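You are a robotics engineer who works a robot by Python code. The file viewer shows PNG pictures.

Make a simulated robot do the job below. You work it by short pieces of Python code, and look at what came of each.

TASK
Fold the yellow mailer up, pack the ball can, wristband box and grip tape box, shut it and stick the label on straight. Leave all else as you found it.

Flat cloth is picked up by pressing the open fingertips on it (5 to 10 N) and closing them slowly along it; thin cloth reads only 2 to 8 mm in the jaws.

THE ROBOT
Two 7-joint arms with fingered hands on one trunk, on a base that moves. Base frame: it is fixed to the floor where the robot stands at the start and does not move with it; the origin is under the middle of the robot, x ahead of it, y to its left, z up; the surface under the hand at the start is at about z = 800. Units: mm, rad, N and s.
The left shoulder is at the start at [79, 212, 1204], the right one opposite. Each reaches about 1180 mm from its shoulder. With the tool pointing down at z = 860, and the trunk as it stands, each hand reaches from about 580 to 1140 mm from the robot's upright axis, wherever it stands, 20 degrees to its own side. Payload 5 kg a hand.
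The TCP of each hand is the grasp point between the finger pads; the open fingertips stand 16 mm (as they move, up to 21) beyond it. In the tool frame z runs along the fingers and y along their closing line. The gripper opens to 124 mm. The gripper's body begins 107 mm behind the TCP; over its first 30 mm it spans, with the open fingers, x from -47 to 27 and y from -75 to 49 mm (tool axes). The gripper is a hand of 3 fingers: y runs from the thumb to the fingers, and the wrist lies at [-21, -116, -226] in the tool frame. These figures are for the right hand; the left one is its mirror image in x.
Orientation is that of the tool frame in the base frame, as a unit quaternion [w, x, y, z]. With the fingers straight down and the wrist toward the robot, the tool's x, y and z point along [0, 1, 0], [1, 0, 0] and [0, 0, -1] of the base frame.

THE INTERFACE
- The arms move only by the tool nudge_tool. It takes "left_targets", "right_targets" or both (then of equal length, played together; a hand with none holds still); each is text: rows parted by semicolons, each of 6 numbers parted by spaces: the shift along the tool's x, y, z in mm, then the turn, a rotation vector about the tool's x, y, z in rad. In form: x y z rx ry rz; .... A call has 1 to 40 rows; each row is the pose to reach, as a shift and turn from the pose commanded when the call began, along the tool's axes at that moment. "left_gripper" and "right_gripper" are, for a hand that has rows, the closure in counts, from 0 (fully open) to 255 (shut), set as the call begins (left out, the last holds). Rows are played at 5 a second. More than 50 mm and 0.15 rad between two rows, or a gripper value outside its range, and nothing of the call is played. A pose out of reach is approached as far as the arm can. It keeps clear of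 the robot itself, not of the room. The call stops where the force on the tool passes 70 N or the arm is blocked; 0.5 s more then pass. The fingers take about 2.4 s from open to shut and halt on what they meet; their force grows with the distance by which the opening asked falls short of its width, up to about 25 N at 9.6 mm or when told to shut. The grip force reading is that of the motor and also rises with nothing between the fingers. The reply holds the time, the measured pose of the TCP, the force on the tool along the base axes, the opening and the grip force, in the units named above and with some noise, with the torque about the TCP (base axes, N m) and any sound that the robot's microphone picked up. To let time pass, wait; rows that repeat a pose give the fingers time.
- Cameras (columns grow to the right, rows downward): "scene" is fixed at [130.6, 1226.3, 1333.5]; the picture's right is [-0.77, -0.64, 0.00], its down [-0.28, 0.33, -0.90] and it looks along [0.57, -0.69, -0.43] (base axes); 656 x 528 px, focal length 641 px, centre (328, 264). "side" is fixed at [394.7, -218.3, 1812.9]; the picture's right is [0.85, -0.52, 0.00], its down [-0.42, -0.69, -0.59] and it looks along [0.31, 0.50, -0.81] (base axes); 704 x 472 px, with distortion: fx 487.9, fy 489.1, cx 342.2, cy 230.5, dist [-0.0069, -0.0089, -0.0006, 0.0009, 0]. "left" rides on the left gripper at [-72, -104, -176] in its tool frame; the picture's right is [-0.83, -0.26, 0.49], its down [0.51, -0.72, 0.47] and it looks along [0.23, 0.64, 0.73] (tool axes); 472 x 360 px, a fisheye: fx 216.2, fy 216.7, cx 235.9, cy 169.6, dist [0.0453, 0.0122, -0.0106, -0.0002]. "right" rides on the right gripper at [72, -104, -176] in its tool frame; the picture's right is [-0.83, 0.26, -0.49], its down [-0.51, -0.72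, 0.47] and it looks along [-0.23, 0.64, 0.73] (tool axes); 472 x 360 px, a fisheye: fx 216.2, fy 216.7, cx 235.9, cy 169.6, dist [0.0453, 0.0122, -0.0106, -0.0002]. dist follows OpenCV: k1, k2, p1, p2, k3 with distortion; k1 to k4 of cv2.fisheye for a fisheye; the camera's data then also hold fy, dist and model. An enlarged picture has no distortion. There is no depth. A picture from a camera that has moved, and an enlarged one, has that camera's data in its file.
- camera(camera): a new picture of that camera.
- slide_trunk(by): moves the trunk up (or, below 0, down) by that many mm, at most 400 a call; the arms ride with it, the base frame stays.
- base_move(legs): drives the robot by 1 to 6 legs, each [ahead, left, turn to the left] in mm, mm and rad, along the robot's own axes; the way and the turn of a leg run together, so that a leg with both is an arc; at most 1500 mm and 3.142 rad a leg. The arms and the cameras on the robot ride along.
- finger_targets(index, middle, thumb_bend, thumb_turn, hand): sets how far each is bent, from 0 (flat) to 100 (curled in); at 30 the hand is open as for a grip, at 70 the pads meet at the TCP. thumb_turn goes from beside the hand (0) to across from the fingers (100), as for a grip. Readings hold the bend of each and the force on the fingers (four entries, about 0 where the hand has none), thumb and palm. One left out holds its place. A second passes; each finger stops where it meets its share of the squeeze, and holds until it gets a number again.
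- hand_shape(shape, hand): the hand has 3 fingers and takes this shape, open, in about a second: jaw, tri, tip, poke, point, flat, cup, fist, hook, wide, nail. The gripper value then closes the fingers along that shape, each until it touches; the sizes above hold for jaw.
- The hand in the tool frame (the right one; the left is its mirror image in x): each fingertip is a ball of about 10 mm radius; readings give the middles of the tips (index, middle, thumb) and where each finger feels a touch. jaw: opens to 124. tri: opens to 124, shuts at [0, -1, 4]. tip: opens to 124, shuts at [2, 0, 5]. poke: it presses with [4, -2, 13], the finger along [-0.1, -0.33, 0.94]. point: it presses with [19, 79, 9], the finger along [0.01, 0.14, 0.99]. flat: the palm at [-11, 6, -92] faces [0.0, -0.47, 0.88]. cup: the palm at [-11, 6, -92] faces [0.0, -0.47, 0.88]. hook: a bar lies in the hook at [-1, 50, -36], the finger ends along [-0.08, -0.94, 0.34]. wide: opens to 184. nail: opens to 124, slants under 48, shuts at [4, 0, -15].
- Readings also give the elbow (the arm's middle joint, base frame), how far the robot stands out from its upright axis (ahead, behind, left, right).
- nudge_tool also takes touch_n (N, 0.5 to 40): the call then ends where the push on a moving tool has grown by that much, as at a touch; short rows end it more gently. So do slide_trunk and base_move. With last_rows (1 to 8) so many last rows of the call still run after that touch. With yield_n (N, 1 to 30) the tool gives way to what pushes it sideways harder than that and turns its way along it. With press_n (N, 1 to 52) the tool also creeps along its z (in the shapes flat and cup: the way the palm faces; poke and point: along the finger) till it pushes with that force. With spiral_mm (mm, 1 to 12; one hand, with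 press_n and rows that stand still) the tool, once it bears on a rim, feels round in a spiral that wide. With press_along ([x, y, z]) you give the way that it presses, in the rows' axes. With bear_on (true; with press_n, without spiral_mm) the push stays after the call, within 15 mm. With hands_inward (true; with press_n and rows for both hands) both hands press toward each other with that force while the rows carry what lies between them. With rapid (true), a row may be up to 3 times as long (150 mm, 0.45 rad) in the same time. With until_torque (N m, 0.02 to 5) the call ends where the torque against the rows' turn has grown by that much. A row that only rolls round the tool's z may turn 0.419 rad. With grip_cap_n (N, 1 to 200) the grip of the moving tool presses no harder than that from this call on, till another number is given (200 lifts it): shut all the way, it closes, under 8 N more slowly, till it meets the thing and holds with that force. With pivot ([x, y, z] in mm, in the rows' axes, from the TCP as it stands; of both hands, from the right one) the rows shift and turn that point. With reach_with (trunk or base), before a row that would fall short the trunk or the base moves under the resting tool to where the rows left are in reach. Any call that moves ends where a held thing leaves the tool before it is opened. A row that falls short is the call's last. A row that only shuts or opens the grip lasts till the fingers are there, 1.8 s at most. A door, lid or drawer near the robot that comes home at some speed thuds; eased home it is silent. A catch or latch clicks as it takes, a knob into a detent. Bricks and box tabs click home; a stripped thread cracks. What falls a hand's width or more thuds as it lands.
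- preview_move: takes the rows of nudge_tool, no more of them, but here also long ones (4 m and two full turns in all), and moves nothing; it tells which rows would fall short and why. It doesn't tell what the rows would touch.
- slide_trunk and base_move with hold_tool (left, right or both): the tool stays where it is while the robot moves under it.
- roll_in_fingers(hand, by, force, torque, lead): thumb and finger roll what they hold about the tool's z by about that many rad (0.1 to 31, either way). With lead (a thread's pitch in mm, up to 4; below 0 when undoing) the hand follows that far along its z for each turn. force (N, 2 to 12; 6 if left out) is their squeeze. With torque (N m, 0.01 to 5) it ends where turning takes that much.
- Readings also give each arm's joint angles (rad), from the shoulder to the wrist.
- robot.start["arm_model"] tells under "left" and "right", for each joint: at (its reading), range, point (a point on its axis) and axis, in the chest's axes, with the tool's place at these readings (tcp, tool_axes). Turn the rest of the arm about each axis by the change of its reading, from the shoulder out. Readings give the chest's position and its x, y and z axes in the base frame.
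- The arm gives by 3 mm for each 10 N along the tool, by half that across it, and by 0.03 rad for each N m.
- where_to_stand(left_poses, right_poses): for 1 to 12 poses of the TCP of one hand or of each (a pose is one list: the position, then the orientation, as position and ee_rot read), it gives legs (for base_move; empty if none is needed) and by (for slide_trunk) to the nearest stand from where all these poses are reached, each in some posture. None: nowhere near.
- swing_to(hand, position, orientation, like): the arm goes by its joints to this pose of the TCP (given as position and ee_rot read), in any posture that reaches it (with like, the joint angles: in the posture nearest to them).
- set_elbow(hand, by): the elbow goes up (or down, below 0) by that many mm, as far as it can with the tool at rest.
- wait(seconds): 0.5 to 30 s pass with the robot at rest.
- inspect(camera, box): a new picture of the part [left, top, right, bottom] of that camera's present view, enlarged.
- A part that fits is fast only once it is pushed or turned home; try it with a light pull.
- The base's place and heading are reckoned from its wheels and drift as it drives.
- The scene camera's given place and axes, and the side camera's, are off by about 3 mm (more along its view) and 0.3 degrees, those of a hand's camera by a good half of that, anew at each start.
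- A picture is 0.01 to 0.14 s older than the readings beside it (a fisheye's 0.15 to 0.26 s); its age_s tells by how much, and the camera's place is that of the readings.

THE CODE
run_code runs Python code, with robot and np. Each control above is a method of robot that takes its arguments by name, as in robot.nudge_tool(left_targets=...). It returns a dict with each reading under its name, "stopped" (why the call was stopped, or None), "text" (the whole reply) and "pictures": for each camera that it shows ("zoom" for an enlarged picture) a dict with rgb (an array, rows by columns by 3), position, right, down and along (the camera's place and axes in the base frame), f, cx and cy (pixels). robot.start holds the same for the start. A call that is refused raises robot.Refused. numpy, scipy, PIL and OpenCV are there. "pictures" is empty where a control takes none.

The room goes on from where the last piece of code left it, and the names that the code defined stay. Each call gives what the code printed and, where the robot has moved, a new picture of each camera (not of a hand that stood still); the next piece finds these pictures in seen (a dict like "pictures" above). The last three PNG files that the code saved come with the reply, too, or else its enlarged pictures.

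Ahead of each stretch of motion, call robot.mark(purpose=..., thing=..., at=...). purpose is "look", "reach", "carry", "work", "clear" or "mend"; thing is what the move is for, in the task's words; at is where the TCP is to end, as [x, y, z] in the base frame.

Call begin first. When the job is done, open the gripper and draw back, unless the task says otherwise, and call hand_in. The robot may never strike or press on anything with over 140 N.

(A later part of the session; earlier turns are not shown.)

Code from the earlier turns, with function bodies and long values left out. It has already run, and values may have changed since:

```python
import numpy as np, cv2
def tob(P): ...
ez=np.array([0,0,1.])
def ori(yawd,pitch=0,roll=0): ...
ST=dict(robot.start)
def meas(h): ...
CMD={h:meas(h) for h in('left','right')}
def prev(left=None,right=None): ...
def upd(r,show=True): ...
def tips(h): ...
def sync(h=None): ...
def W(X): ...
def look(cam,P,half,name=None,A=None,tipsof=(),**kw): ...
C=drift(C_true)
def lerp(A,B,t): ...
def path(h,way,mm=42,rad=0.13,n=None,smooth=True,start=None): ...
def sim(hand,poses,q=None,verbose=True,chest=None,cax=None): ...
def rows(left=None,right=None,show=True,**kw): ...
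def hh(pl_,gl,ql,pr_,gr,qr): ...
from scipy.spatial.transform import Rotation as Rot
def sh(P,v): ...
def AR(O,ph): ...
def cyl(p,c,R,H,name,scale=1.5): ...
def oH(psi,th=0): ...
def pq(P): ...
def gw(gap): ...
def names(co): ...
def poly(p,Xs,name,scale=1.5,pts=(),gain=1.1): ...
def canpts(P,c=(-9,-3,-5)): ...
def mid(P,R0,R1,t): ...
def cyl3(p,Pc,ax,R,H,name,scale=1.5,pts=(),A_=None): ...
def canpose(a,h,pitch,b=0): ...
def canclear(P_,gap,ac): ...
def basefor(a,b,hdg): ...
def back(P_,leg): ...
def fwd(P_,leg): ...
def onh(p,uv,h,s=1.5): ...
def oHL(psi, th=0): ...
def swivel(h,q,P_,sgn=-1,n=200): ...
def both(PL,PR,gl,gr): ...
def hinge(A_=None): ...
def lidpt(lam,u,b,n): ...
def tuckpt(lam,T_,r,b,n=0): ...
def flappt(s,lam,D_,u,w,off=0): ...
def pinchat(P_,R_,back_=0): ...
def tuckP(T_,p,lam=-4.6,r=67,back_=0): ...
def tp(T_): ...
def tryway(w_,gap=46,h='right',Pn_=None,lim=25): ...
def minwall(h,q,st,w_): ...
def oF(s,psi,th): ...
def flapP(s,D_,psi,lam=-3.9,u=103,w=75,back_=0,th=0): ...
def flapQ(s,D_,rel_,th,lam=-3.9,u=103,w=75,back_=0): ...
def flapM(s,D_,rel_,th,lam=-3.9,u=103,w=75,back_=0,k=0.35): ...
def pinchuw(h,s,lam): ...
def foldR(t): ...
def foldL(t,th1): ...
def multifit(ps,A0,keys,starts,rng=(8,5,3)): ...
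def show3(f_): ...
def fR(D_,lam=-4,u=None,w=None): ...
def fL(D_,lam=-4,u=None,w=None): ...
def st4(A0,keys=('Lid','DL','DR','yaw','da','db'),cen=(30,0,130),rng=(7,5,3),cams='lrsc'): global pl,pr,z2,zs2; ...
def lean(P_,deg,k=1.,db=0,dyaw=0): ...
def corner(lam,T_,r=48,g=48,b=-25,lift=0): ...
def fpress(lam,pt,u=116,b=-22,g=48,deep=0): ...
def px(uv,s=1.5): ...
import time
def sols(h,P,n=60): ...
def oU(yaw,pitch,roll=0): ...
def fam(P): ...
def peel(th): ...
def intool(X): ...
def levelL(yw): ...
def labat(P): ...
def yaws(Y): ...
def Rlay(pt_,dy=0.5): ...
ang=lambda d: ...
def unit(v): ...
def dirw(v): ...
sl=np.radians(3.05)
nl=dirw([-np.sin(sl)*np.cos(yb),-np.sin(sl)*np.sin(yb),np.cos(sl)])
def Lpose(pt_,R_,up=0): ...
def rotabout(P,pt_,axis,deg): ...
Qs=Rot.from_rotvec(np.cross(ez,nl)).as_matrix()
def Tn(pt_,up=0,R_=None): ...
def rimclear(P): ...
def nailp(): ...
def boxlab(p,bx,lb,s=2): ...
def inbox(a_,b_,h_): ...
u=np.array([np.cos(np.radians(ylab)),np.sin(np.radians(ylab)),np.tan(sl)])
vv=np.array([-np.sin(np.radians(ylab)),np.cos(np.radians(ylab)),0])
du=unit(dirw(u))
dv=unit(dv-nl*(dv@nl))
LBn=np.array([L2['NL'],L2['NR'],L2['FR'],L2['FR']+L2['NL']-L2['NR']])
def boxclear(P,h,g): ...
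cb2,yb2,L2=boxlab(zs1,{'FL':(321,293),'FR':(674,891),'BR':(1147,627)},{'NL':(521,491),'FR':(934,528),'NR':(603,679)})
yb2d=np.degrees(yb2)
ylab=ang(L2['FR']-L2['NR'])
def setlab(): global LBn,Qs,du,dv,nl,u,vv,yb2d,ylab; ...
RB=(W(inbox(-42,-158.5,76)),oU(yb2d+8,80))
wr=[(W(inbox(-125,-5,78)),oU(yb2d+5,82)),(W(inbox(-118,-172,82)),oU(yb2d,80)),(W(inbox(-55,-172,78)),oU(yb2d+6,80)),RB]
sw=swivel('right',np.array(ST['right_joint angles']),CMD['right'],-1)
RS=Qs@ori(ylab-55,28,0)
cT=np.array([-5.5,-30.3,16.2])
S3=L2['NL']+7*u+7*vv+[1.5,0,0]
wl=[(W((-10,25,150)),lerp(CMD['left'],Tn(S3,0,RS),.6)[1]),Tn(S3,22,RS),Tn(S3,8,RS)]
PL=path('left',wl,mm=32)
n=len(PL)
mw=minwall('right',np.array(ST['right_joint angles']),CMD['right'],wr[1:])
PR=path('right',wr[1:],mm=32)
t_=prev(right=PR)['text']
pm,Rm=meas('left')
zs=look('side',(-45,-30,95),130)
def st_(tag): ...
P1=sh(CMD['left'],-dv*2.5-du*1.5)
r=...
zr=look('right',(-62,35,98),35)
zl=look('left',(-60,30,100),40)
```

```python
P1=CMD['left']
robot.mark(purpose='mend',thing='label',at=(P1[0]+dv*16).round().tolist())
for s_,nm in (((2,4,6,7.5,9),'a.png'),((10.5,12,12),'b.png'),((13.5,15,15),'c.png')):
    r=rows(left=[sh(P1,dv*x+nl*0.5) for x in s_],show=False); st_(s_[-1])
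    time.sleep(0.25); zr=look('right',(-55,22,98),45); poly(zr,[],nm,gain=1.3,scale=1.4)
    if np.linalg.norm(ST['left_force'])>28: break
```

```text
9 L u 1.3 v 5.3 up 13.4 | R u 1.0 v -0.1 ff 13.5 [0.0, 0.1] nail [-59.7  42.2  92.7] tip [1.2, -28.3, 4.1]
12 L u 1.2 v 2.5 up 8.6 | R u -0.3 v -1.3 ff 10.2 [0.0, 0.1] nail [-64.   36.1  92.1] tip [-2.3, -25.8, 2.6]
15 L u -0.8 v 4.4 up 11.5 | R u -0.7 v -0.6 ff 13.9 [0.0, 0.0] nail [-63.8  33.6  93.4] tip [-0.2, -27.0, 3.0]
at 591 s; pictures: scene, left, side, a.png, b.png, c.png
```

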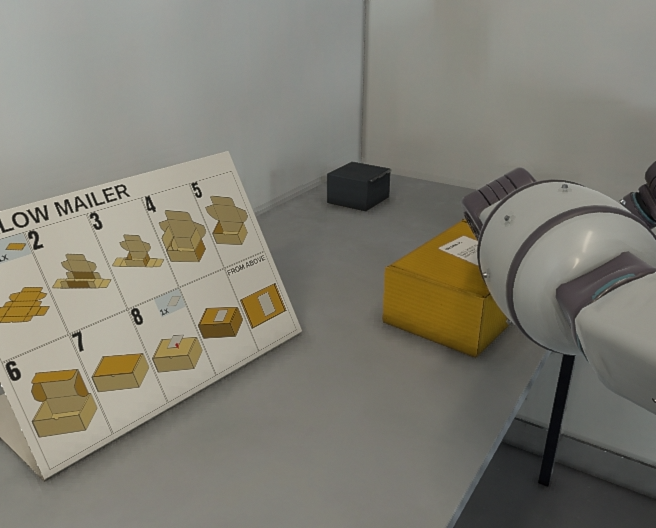

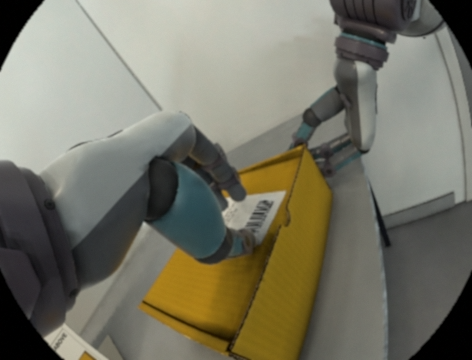

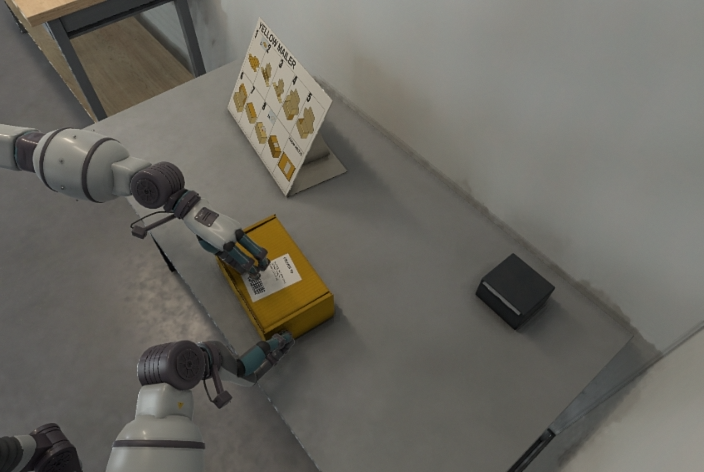

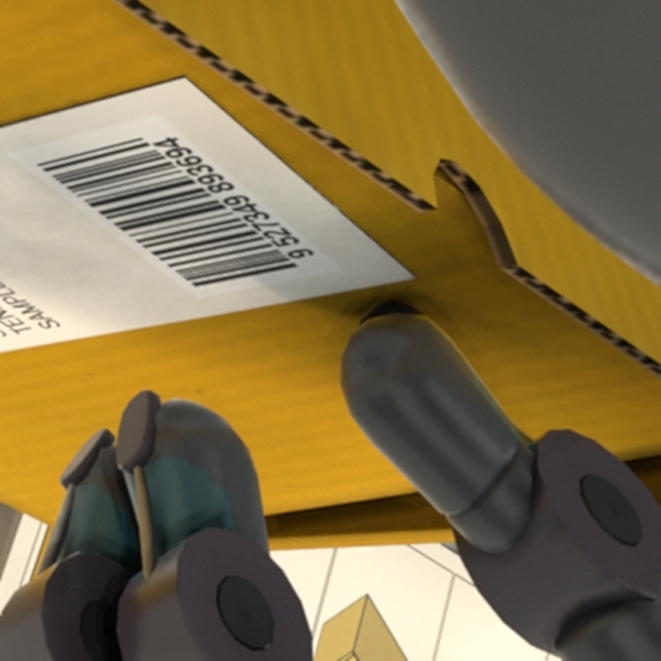

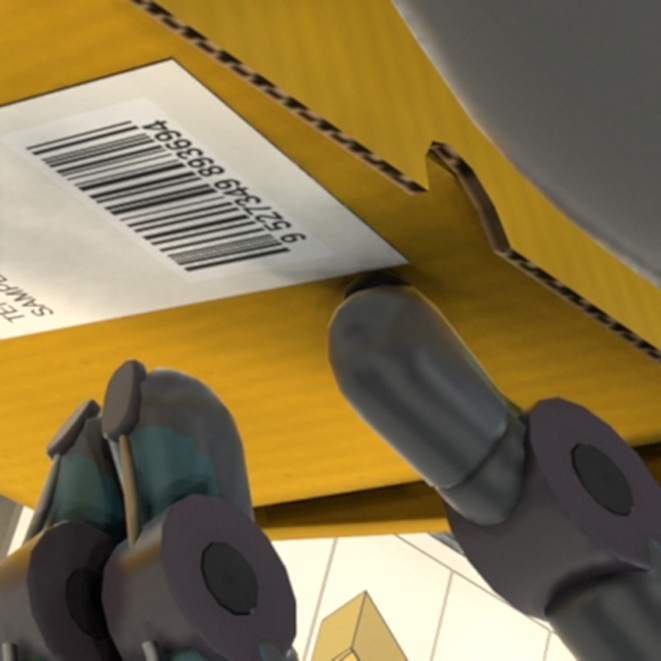

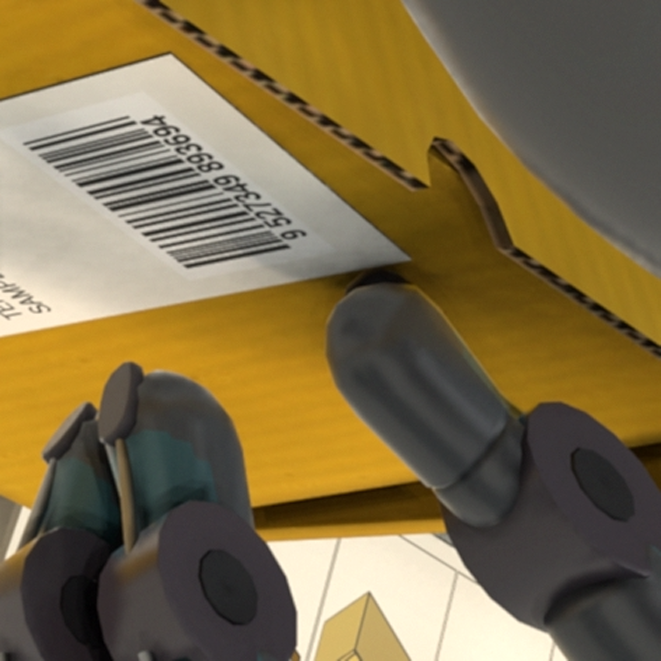

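```python
for s_,nm in (((16.5,18,18),'a.png'),((19.5,21,21),'b.png'),((22.5,24,24),'c.png')):
    r=rows(left=[sh(P1,dv*x+nl*1.0) for x in s_],show=False); st_(s_[-1])
    time.sleep(0.25); zr=look('right',(-55,15,98),45); poly(zr,[],nm,gain=1.3,scale=1.4)
    if np.linalg.norm(ST['left_force'])>26: break
```

```text
18 L u -1.9 v 6.5 up 12.0 | R u 0.2 v -1.4 ff 15.2 [0.0, 0.0] nail [-64.4  33.8  92.8] tip [0.4, -29.1, 3.6]
21 L u -1.9 v 9.0 up 13.5 | R u 1.9 v -3.4 ff 21.9 [0.0, 0.0] nail [-62.4  33.3  91.7] tip [1.0, -27.5, 4.3]
24 L u -1.2 v 11.1 up 11.7 | R u 1.4 v -6.0 ff 22.7 [0.0, 0.0] nail [-64.8  31.3  92.2] tip [1.4, -28.0, 2.6]
at 594 s; pictures: scene, left, side, a.png, b.png, c.png
```

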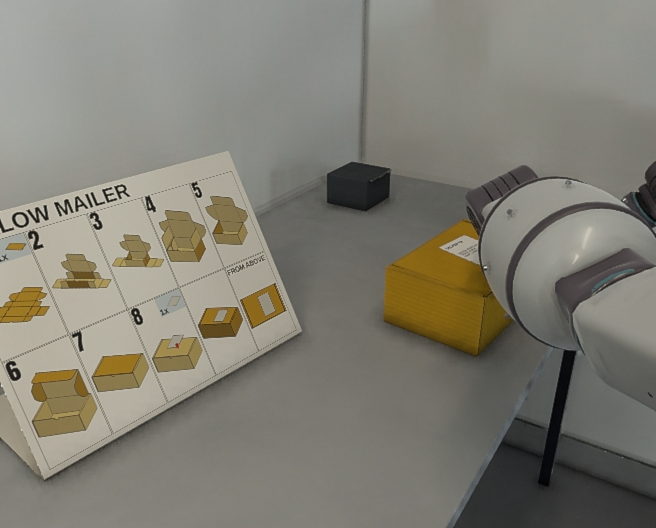

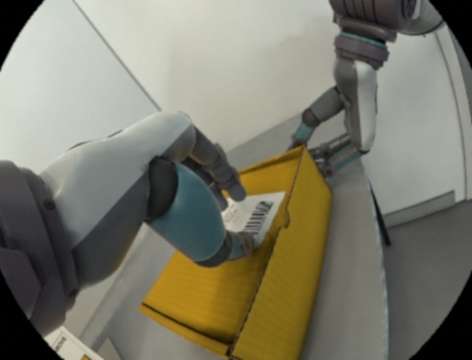

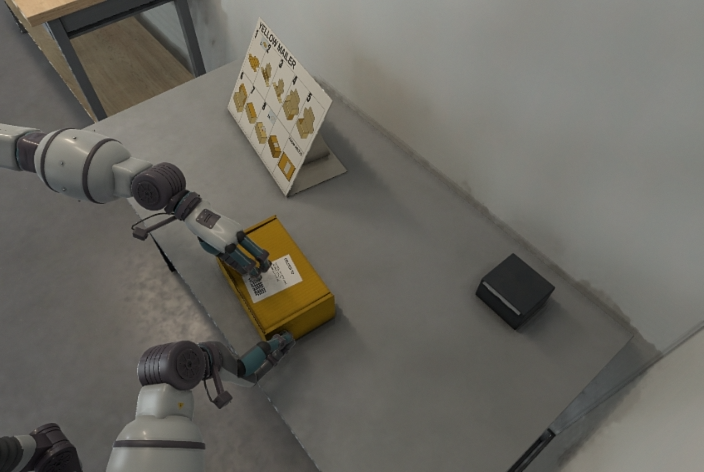

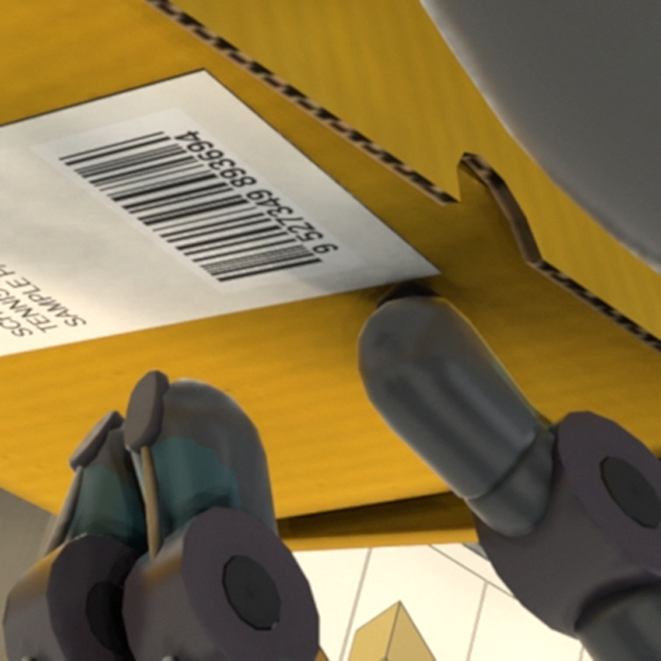

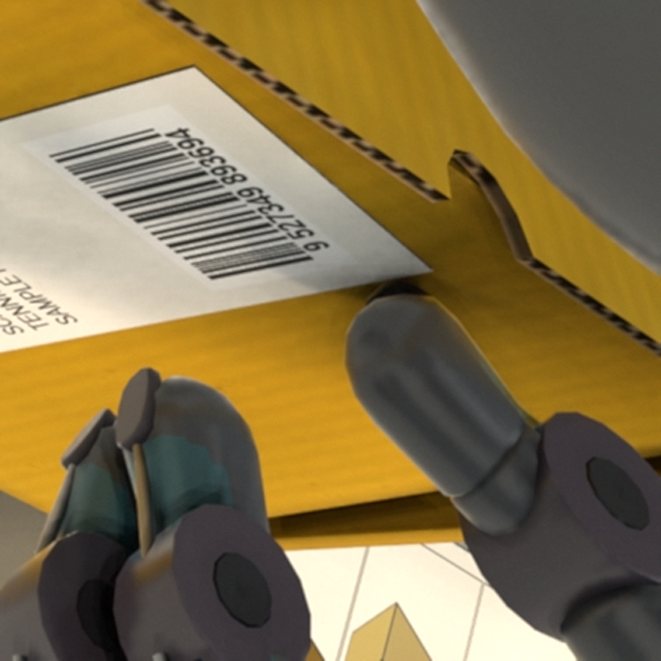

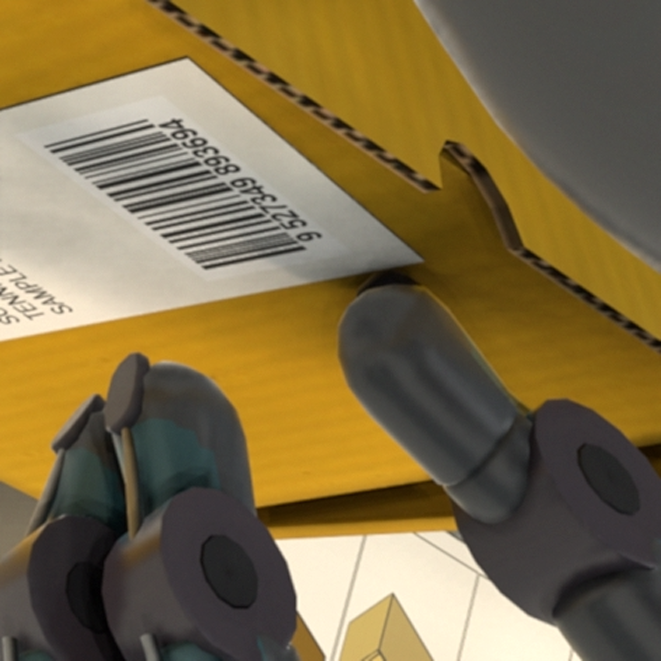

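```python
for s_,dn,nm in (((25.5,27,27),0.0,'a.png'),((28.5,30,30),-0.7,'b.png'),((31.5,33,33),-1.2,'c.png')):
    r=rows(left=[sh(P1,dv*x+nl*dn) for x in s_],show=False); st_(s_[-1])
    time.sleep(0.25); zr=look('right',(-55,12,98),45); poly(zr,[],nm,gain=1.3,scale=1.4)
    F=np.array(ST['left_force'])
    if np.linalg.norm(F)>30 or -F@dv<7: break
```

```text
27 L u -2.0 v 14.5 up 12.9 | R u 1.1 v -7.0 ff 19.9 [0.1, 0.0] nail [-63.5  29.6  91.8] tip [1.2, -27.1, 4.6]
30 L u -1.8 v 16.7 up 14.4 | R u 1.2 v -8.8 ff 28.3 [0.0, 0.1] nail [-63.9  27.3  93.5] tip [1.1, -27.2, 3.7]
33 L u -1.1 v 18.7 up 14.4 | R u 1.7 v -11.7 ff 34.1 [0.0, 0.0] nail [-63.8  27.   93.8] tip [0.8, -27.9, 3.5]
at 597 s; pictures: scene, left, side, a.png, b.png, c.png
```

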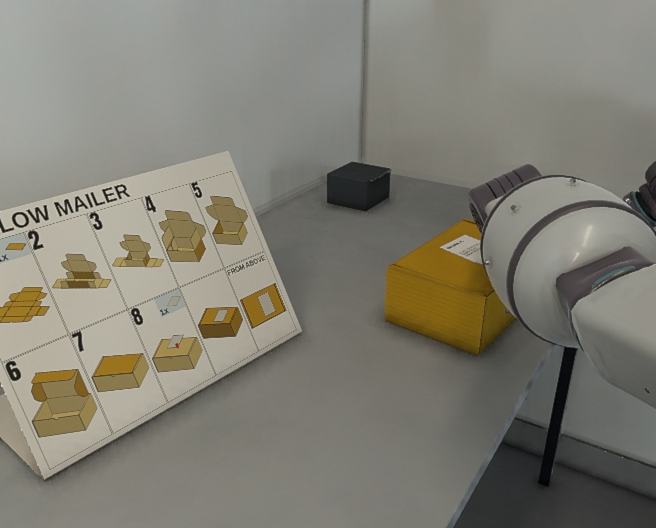

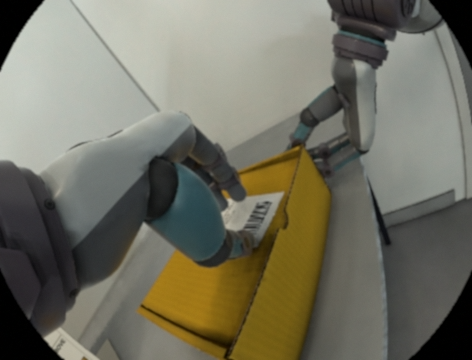

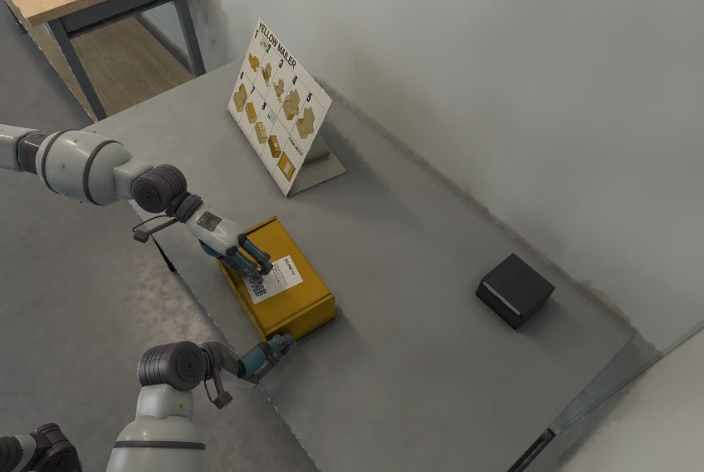

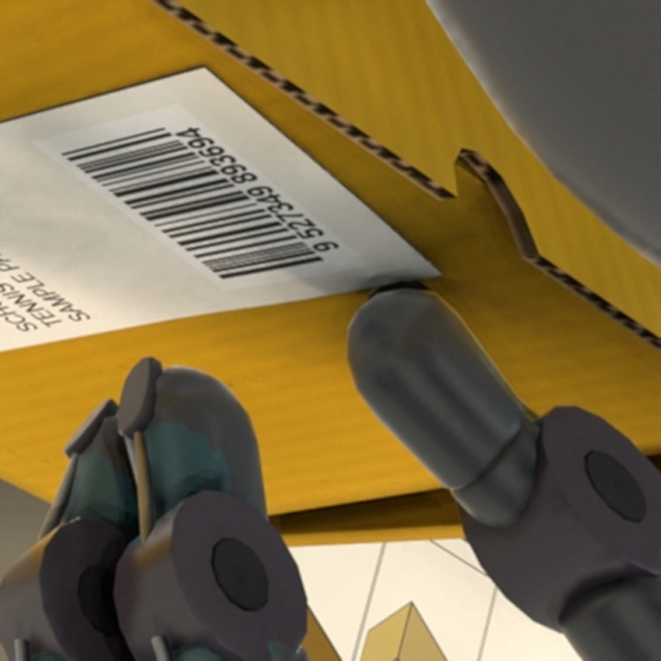

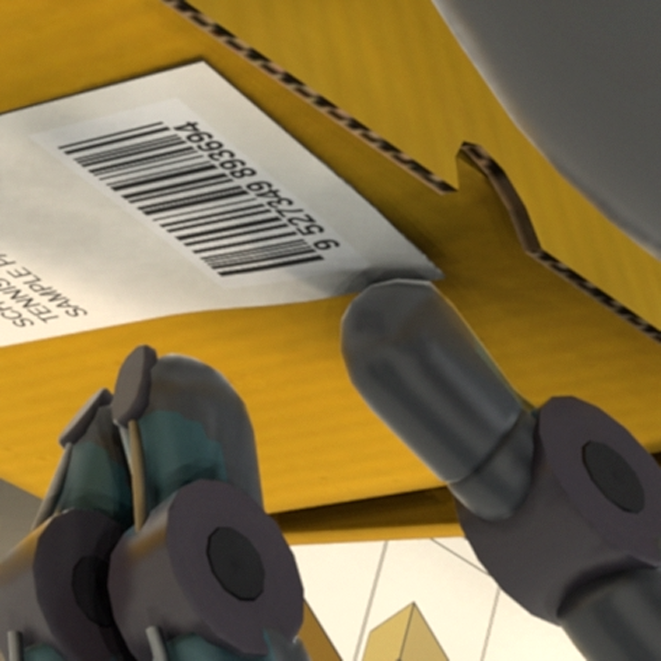

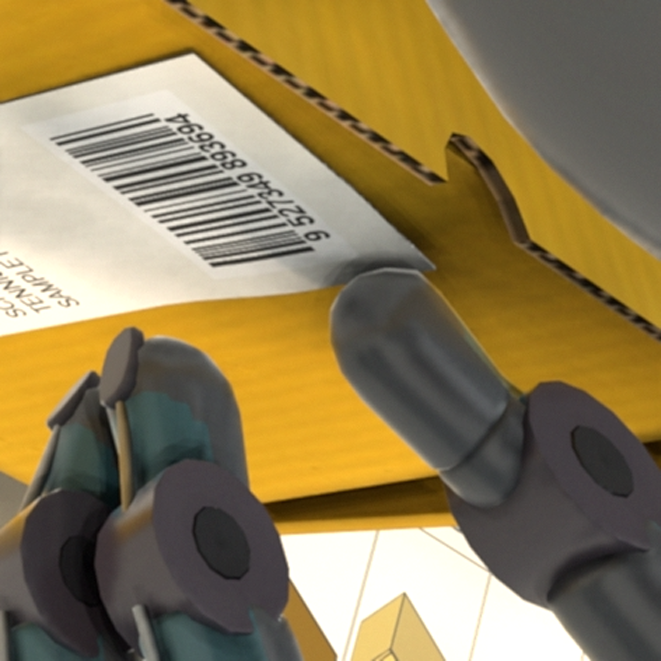

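```python
P2=CMD['left']
robot.mark(purpose='mend',thing='label',at=(P2[0]+nl*26).round().tolist())
for s_,nm in (((2,4,6,8,10),'a.png'),((12,14,16,18),'b.png'),((20,22,24,26),'c.png')):
    r=rows(left=[sh(P2,nl*x) for x in s_],show=False); st_(s_[-1]); print(r['stopped'])
    time.sleep(0.2); zr=look('right',(-50,10,105),55); poly(zr,[],nm,gain=1.3,scale=1.4)
    if ST['left_finger forces'][4]<0.4: break
```

```text
10 L u -0.7 v 13.7 up 2.1 | R u 0.9 v -13.7 ff 23.4 [0.0, 0.1] nail [-69.4  27.4  96.7] tip [-2.4, -27.7, 3.4]
None
18 L u 0.7 v 0.5 up 0.1 | R u 0.2 v -0.8 ff 0.0 [0.1, 0.1] nail None tip [0.2, -27.1, 3.5]
None
at 599 s; pictures: scene, left, side, a.png, b.png
```

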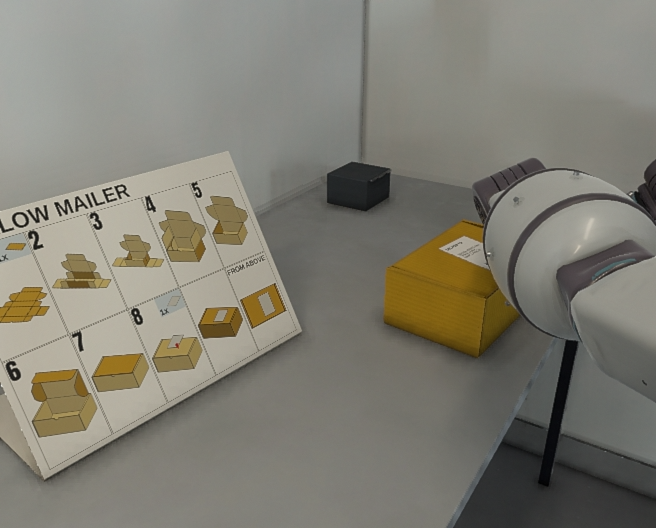

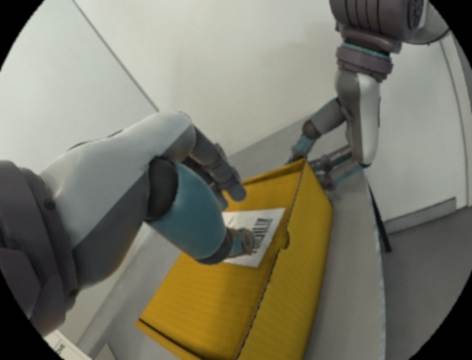

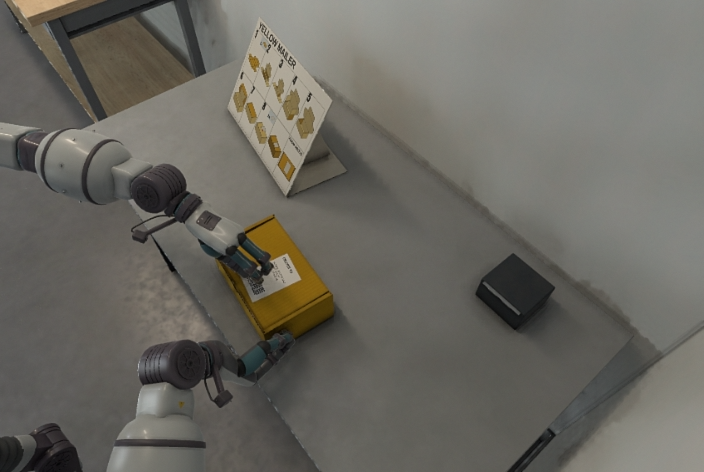

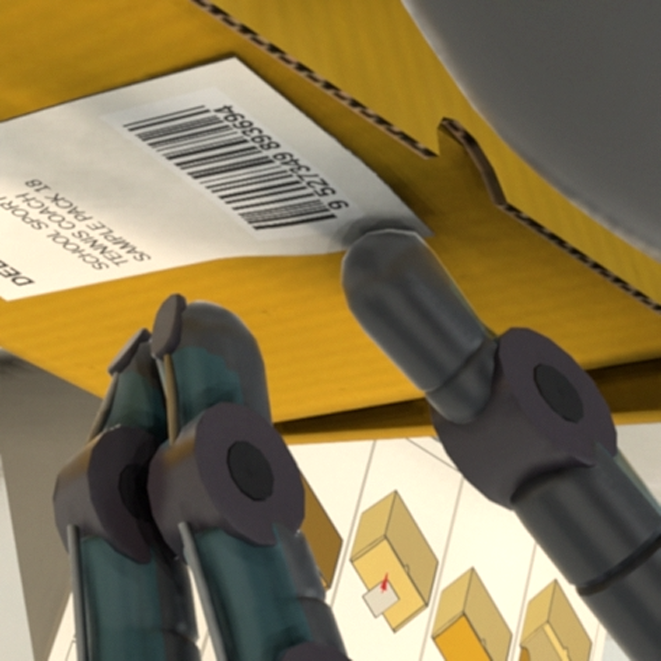

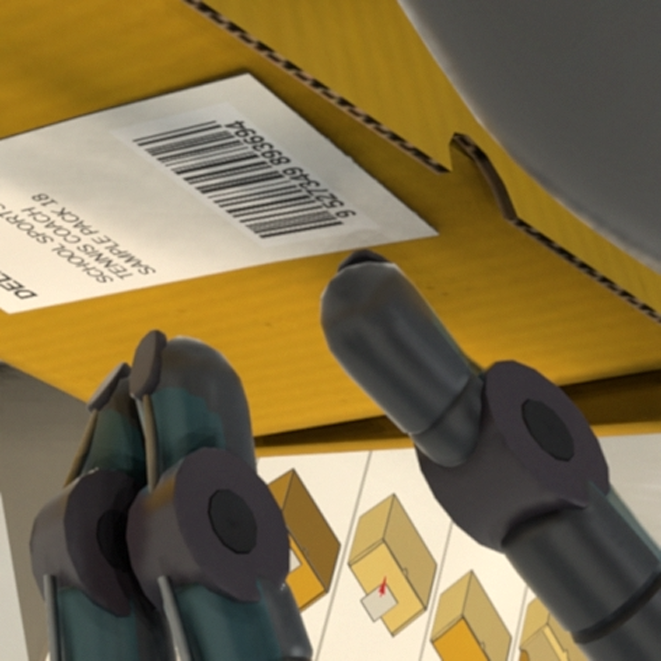

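```python
zs1=look('side',(-18,-5,95),155); poly(zs1,[],'a.png',gain=1.4,scale=2)
zl=look('left',(-55,0,100),55); poly(zl,[],'c.png',gain=1.3)
```

```text
at 599 s; pictures: a.png, c.png
```

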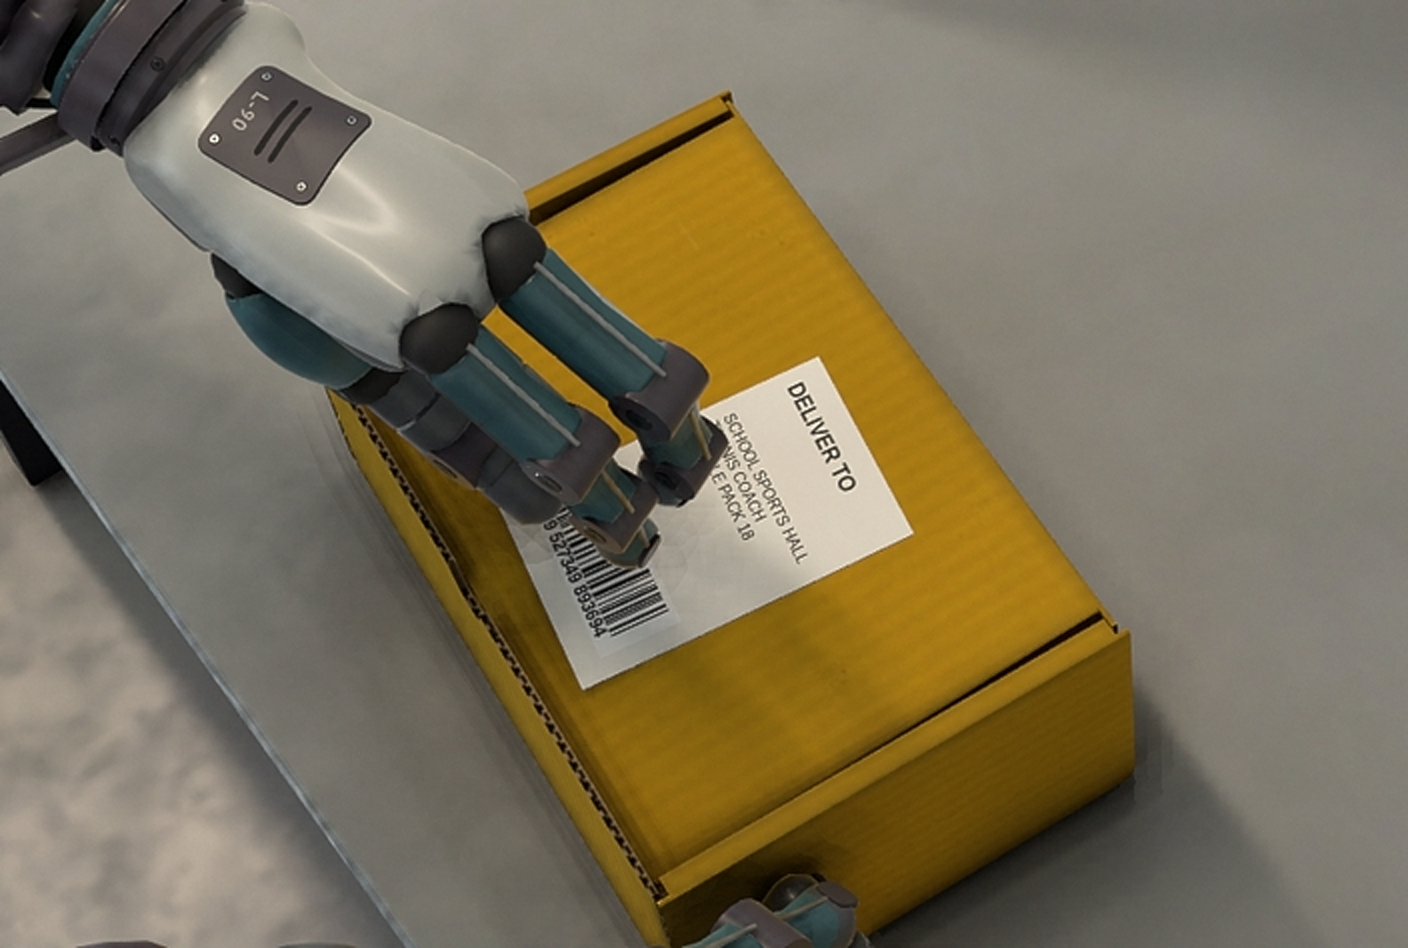

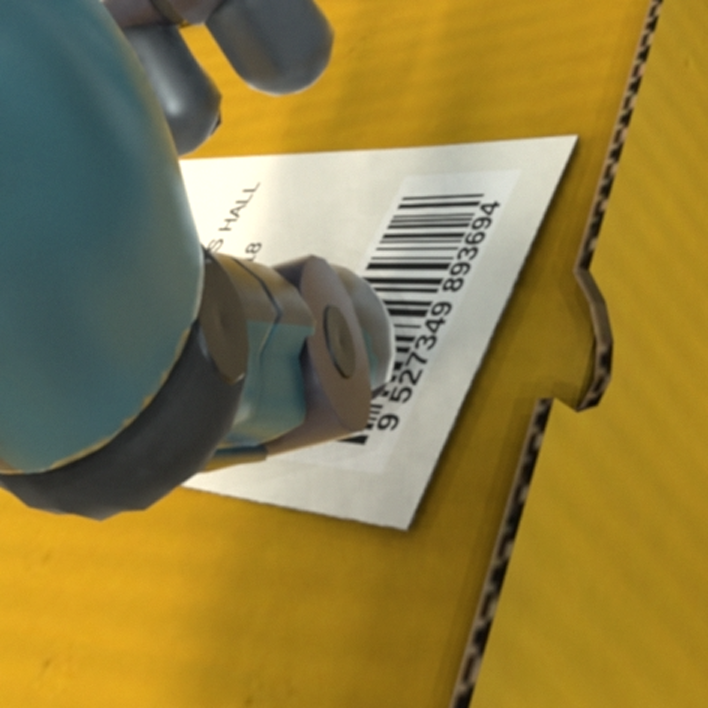

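```python
cb2,yb2,L2=boxlab(zs1,{'FR':(660,907),'BR':(1128,631),'BL':(728,92)},{'FL':(819,357),'FR':(914,533),'NR':(583,689)})
zl=look('left',(-80,-2,95),36); poly(zl,[],'c.png',gain=1.2,scale=1.6)
zr=look('right',(-75,-5,95),42); poly(zr,[],'b.png',gain=1.2,scale=1.6)
zs=look('side',(-75,-20,95),45); poly(zs,[],'a.png',gain=1.4,scale=1.5)
```

```text
box centre [-20.   -1.5] yaw -11.0 res 0.5
FL [ 35.2   2.  100.5] in box [53.5 14. ]
FR [ 12.7 -70.2 100. ] in box [ 45.2 -61.2]
NR [-95.8 -36.5  94. ] in box [-67.7 -48.8]
FR NR skew -6.23 113.7
FL FR skew -6.3 75.6
at 599 s; pictures: c.png, b.png, a.png
```

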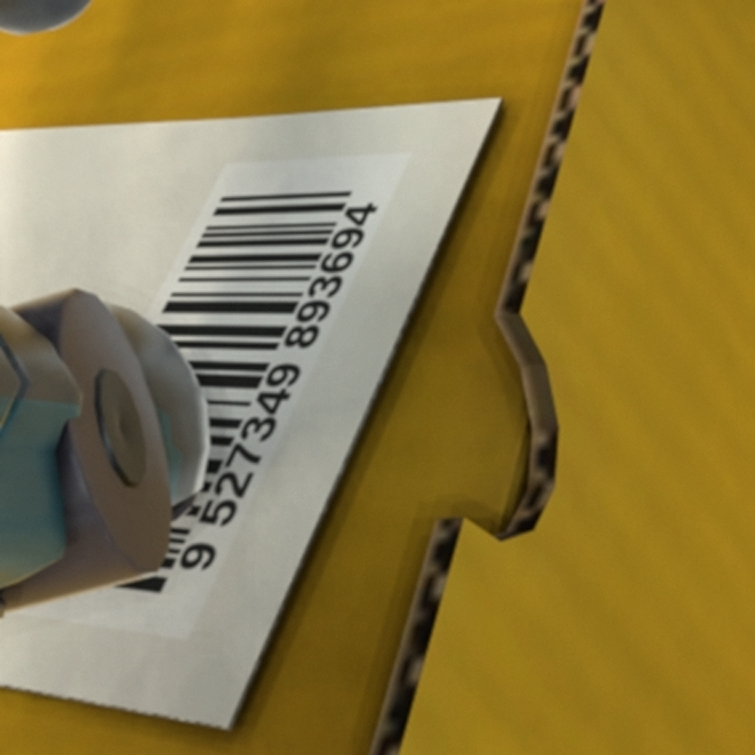

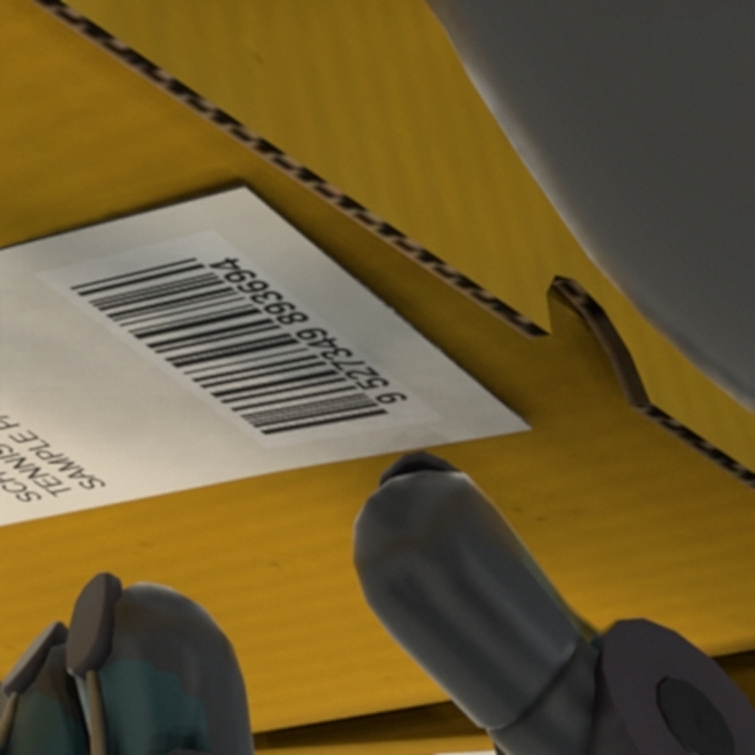

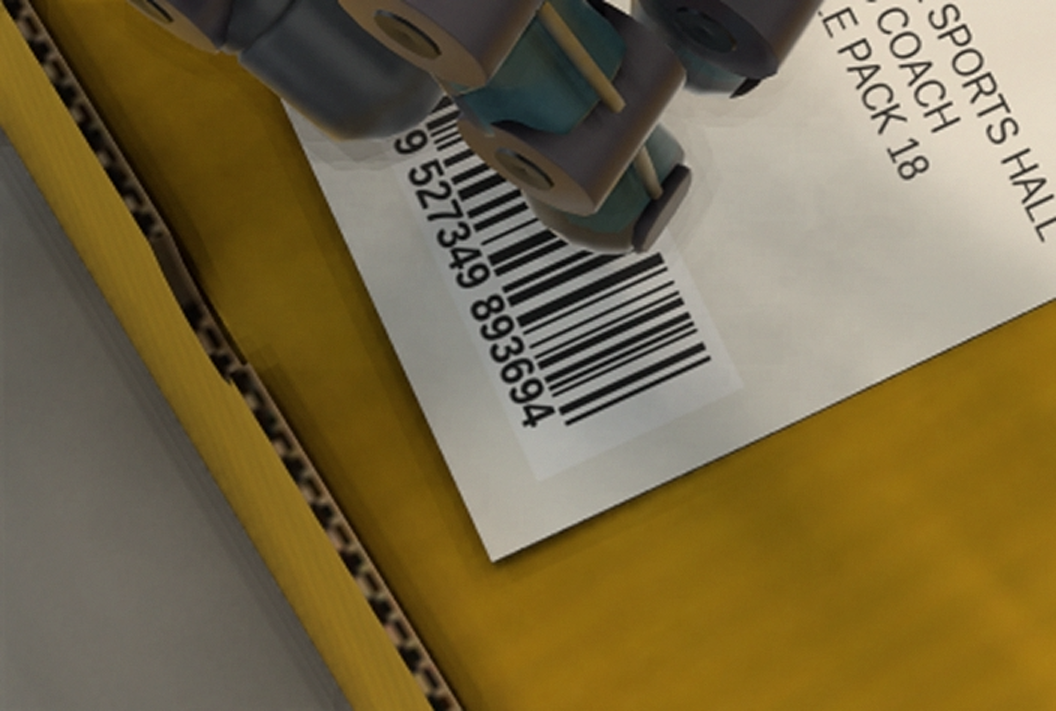

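```python
L2['NL']=L2['NR']+L2['FL']-L2['FR']; setlab(); print(ylab,LBn.round(1))
def oN(pt_,roll=9,yw=0):
    R_=Qs@ori(ylab+yw,pt_,0); return Rot.from_rotvec(du*np.radians(-roll)).as_matrix()@R_
RS=oN(25); print('x',tob(C+RS[:,0]).round(2),'nail edge slope',(RS@unit([12.7,2.3,-1.2]))@nl)
cT=np.array([0.8,-29.2,15.8])
NC=(L2['NL']+L2['NR'])/2; E0=NC+12*vv       # where the nail meets the near edge
S4=E0-5*u+[1.5,1.5,0]
P1=CMD['left']; pm,Rm=meas('left'); print('cmd-meas',(tob(P1[0])-tob(pm)).round(1))
wl=[sh(P1,ez*16),Tn(S4,22,RS),Tn(S4,5,RS)]
PL=path('left',wl,mm=30); print(len(PL)); sim('left',PL); t_=prev(left=PL)['text']; print(t_[:30],[boxclear(P,'left',30)[0] for P in PL],both(PL,[CMD['right']]*len(PL),30,0))
if t_.startswith('every') and min(both(PL,[CMD['right']]*len(PL),30,0))>15:
    robot.mark(purpose='mend',thing='label',at=Tn(S4,0,RS)[0].round().tolist())
    r=rows(left=PL)
    pm,Rm=meas('left'); print('nail',tob(pm+Rm@cT).round(1),S4.round(1))
    time.sleep(0.3)
    zr=look('right',(-82,8,100),42); poly(zr,[],'b.png',gain=1.2,scale=1.4)
    zl=look('left',(-80,8,98),42); poly(zl,[],'c.png',gain=1.2,scale=1.4)
    zs=look('side',(-70,0,98),70); poly(zs,[],'a.png',gain=1.4)
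```

```text
-17.23152989729393 [[-73.3  35.7  94.5]
 [-95.8 -36.5  94. ]
 [ 12.7 -70.2 100. ]
 [ 35.2   2.  100.5]]
x [ 0.3   0.94 -0.15] nail edge slope 0.003663484870287336
cmd-meas [0.8 0.6 0.7]
9
left q [ 0.55  0.29 -0.78  2.03 -0.13 -1.01  0.74] err 0.0 elbow [-516.  434.  108.] wrist [-251.  116.  266.] {'tab': 204, 'wall': 639, 'board': 338}
every row is in reach
left fin [19, 20, 20, 20, 19, 18, 17, 15, 0] [111, 114, 116, 119, 122, 103, 84, 65, 51]
t 601.7 stopped: None ["left joints allow a turn about the tool's z of: [5.411, -1.92]", 'stops so far: 1']
  l tcp [-67.9  11.3 126.9] F [-0.3 -0.4  0.1] gap 29.3 ff [0.0, 0.0, 0.0, 0.0, 0.0, 0.0] elb [-515.  436.  108.] 
     tips [[-46.9, -2.8, 135.0], [-39.5, 19.9, 131.1], [-89.7, 16.2, 111.3]]
  r tcp [ -92.  -145.    76.5] F [-0.8 -0.9 -0.1] gap 0.0 ff [0.0, 0.7, 0.0, 0.0, 0.0, 0.0] elb [-616. -406.  178.] 
     tips [[-88.6, -149.0, 70.2], [-88.1, -130.1, 73.4], [-89.3, -142.3, 80.8]]
nail [-86.4  13.9  99.4] [-84.3  14.   94. ]
at 602 s; pictures: scene, left, side, b.png, c.png, a.png
```

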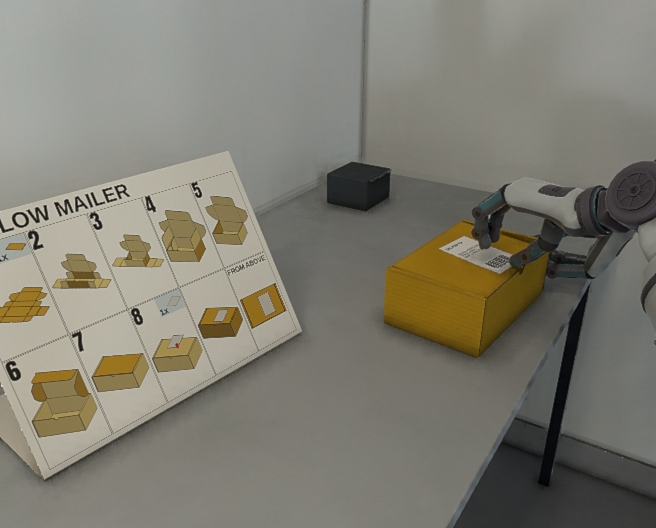

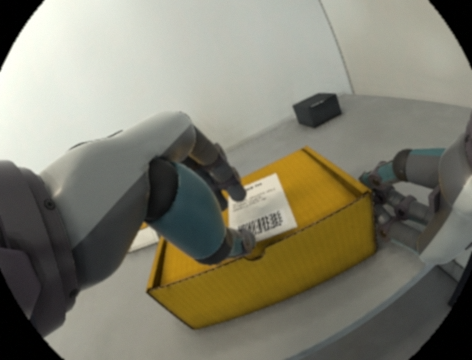

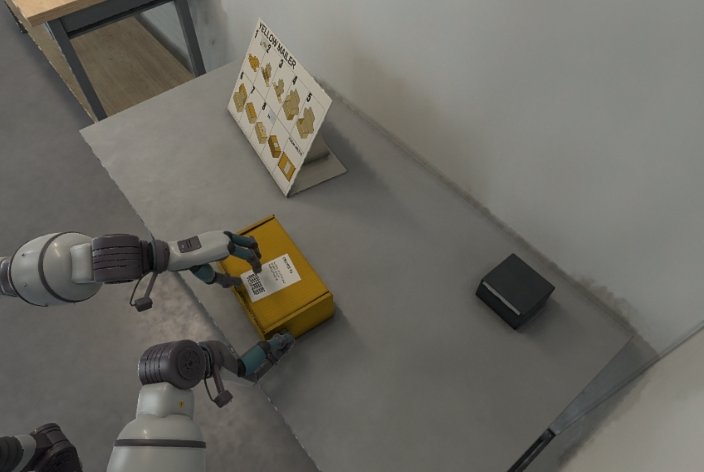

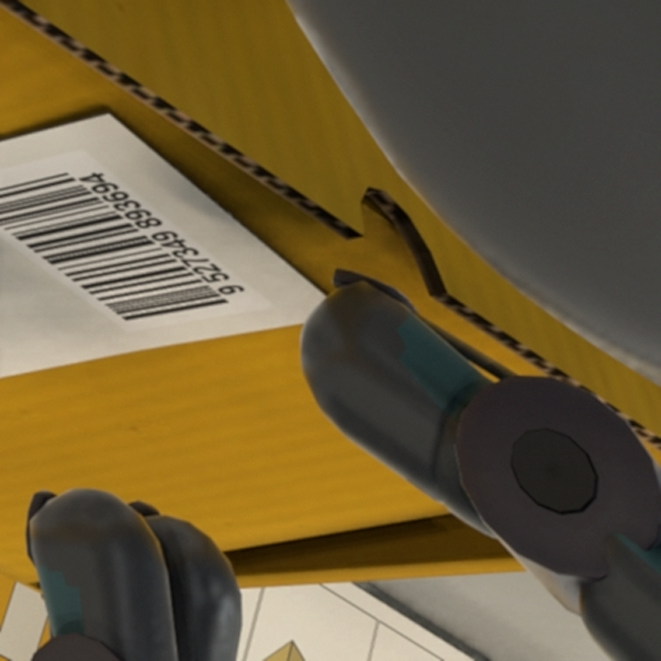

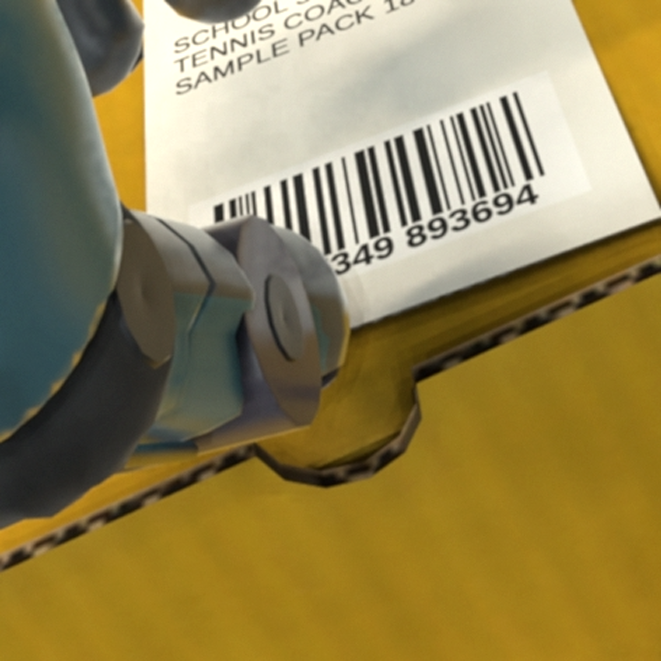

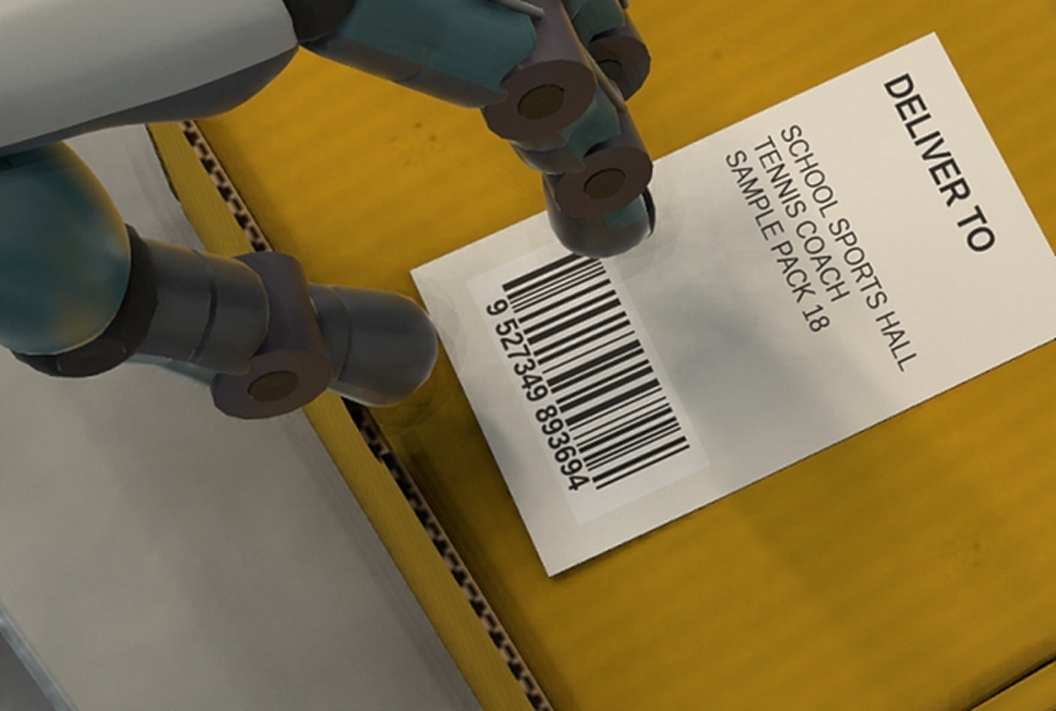

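```python
sync('left'); P1=sh(CMD['left'],du*1+dv*2)
r=rows(left=[sh(P1,-nl*3.5),sh(P1,-nl*6.5),sh(P1,-nl*8),sh(P1,-nl*8)],show=False); st_('down')
for k in range(4):
    if ST['left_finger forces'][4]>2.2: break
    r=rows(left=[sh(CMD['left'],-nl*1.2)]*2,show=False); st_(k)
zc=look('scene',(-72,10,102),32); poly(zc,[],'a.png',gain=1.4,scale=1.2)
P1=CMD['left']
r=rows(left=[sh(P1,du*x) for x in(2,4,5.5,7,8,8)],show=False); st_(8)
time.sleep(0.25)
zc=look('scene',(-72,10,102),32); poly(zc,[],'c.png',gain=1.4,scale=1.2)
zr=look('right',(-78,5,100),42); poly(zr,[],'b.png',gain=1.2,scale=1.4)
```

```text
down L u 0.5 v 0.3 up 1.5 | R u -0.3 v 0.4 ff 2.1 [0.0, 0.0] nail [-82.9  15.6  91.1] tip [0.2, -27.1, 3.5]
0 L u -0.6 v 0.1 up 2.7 | R u -0.1 v 0.7 ff 3.1 [0.0, 0.0] nail [-83.4  16.4  91.9] tip [0.0, -25.2, 3.3]
8 L u -2.6 v 1.2 up 6.1 | R u 0.1 v -0.6 ff 5.3 [0.1, 0.1] nail [-79.4  14.3  91.4] tip [-0.6, -27.2, 4.1]
at 605 s; pictures: scene, left, side, a.png, c.png, b.png
```

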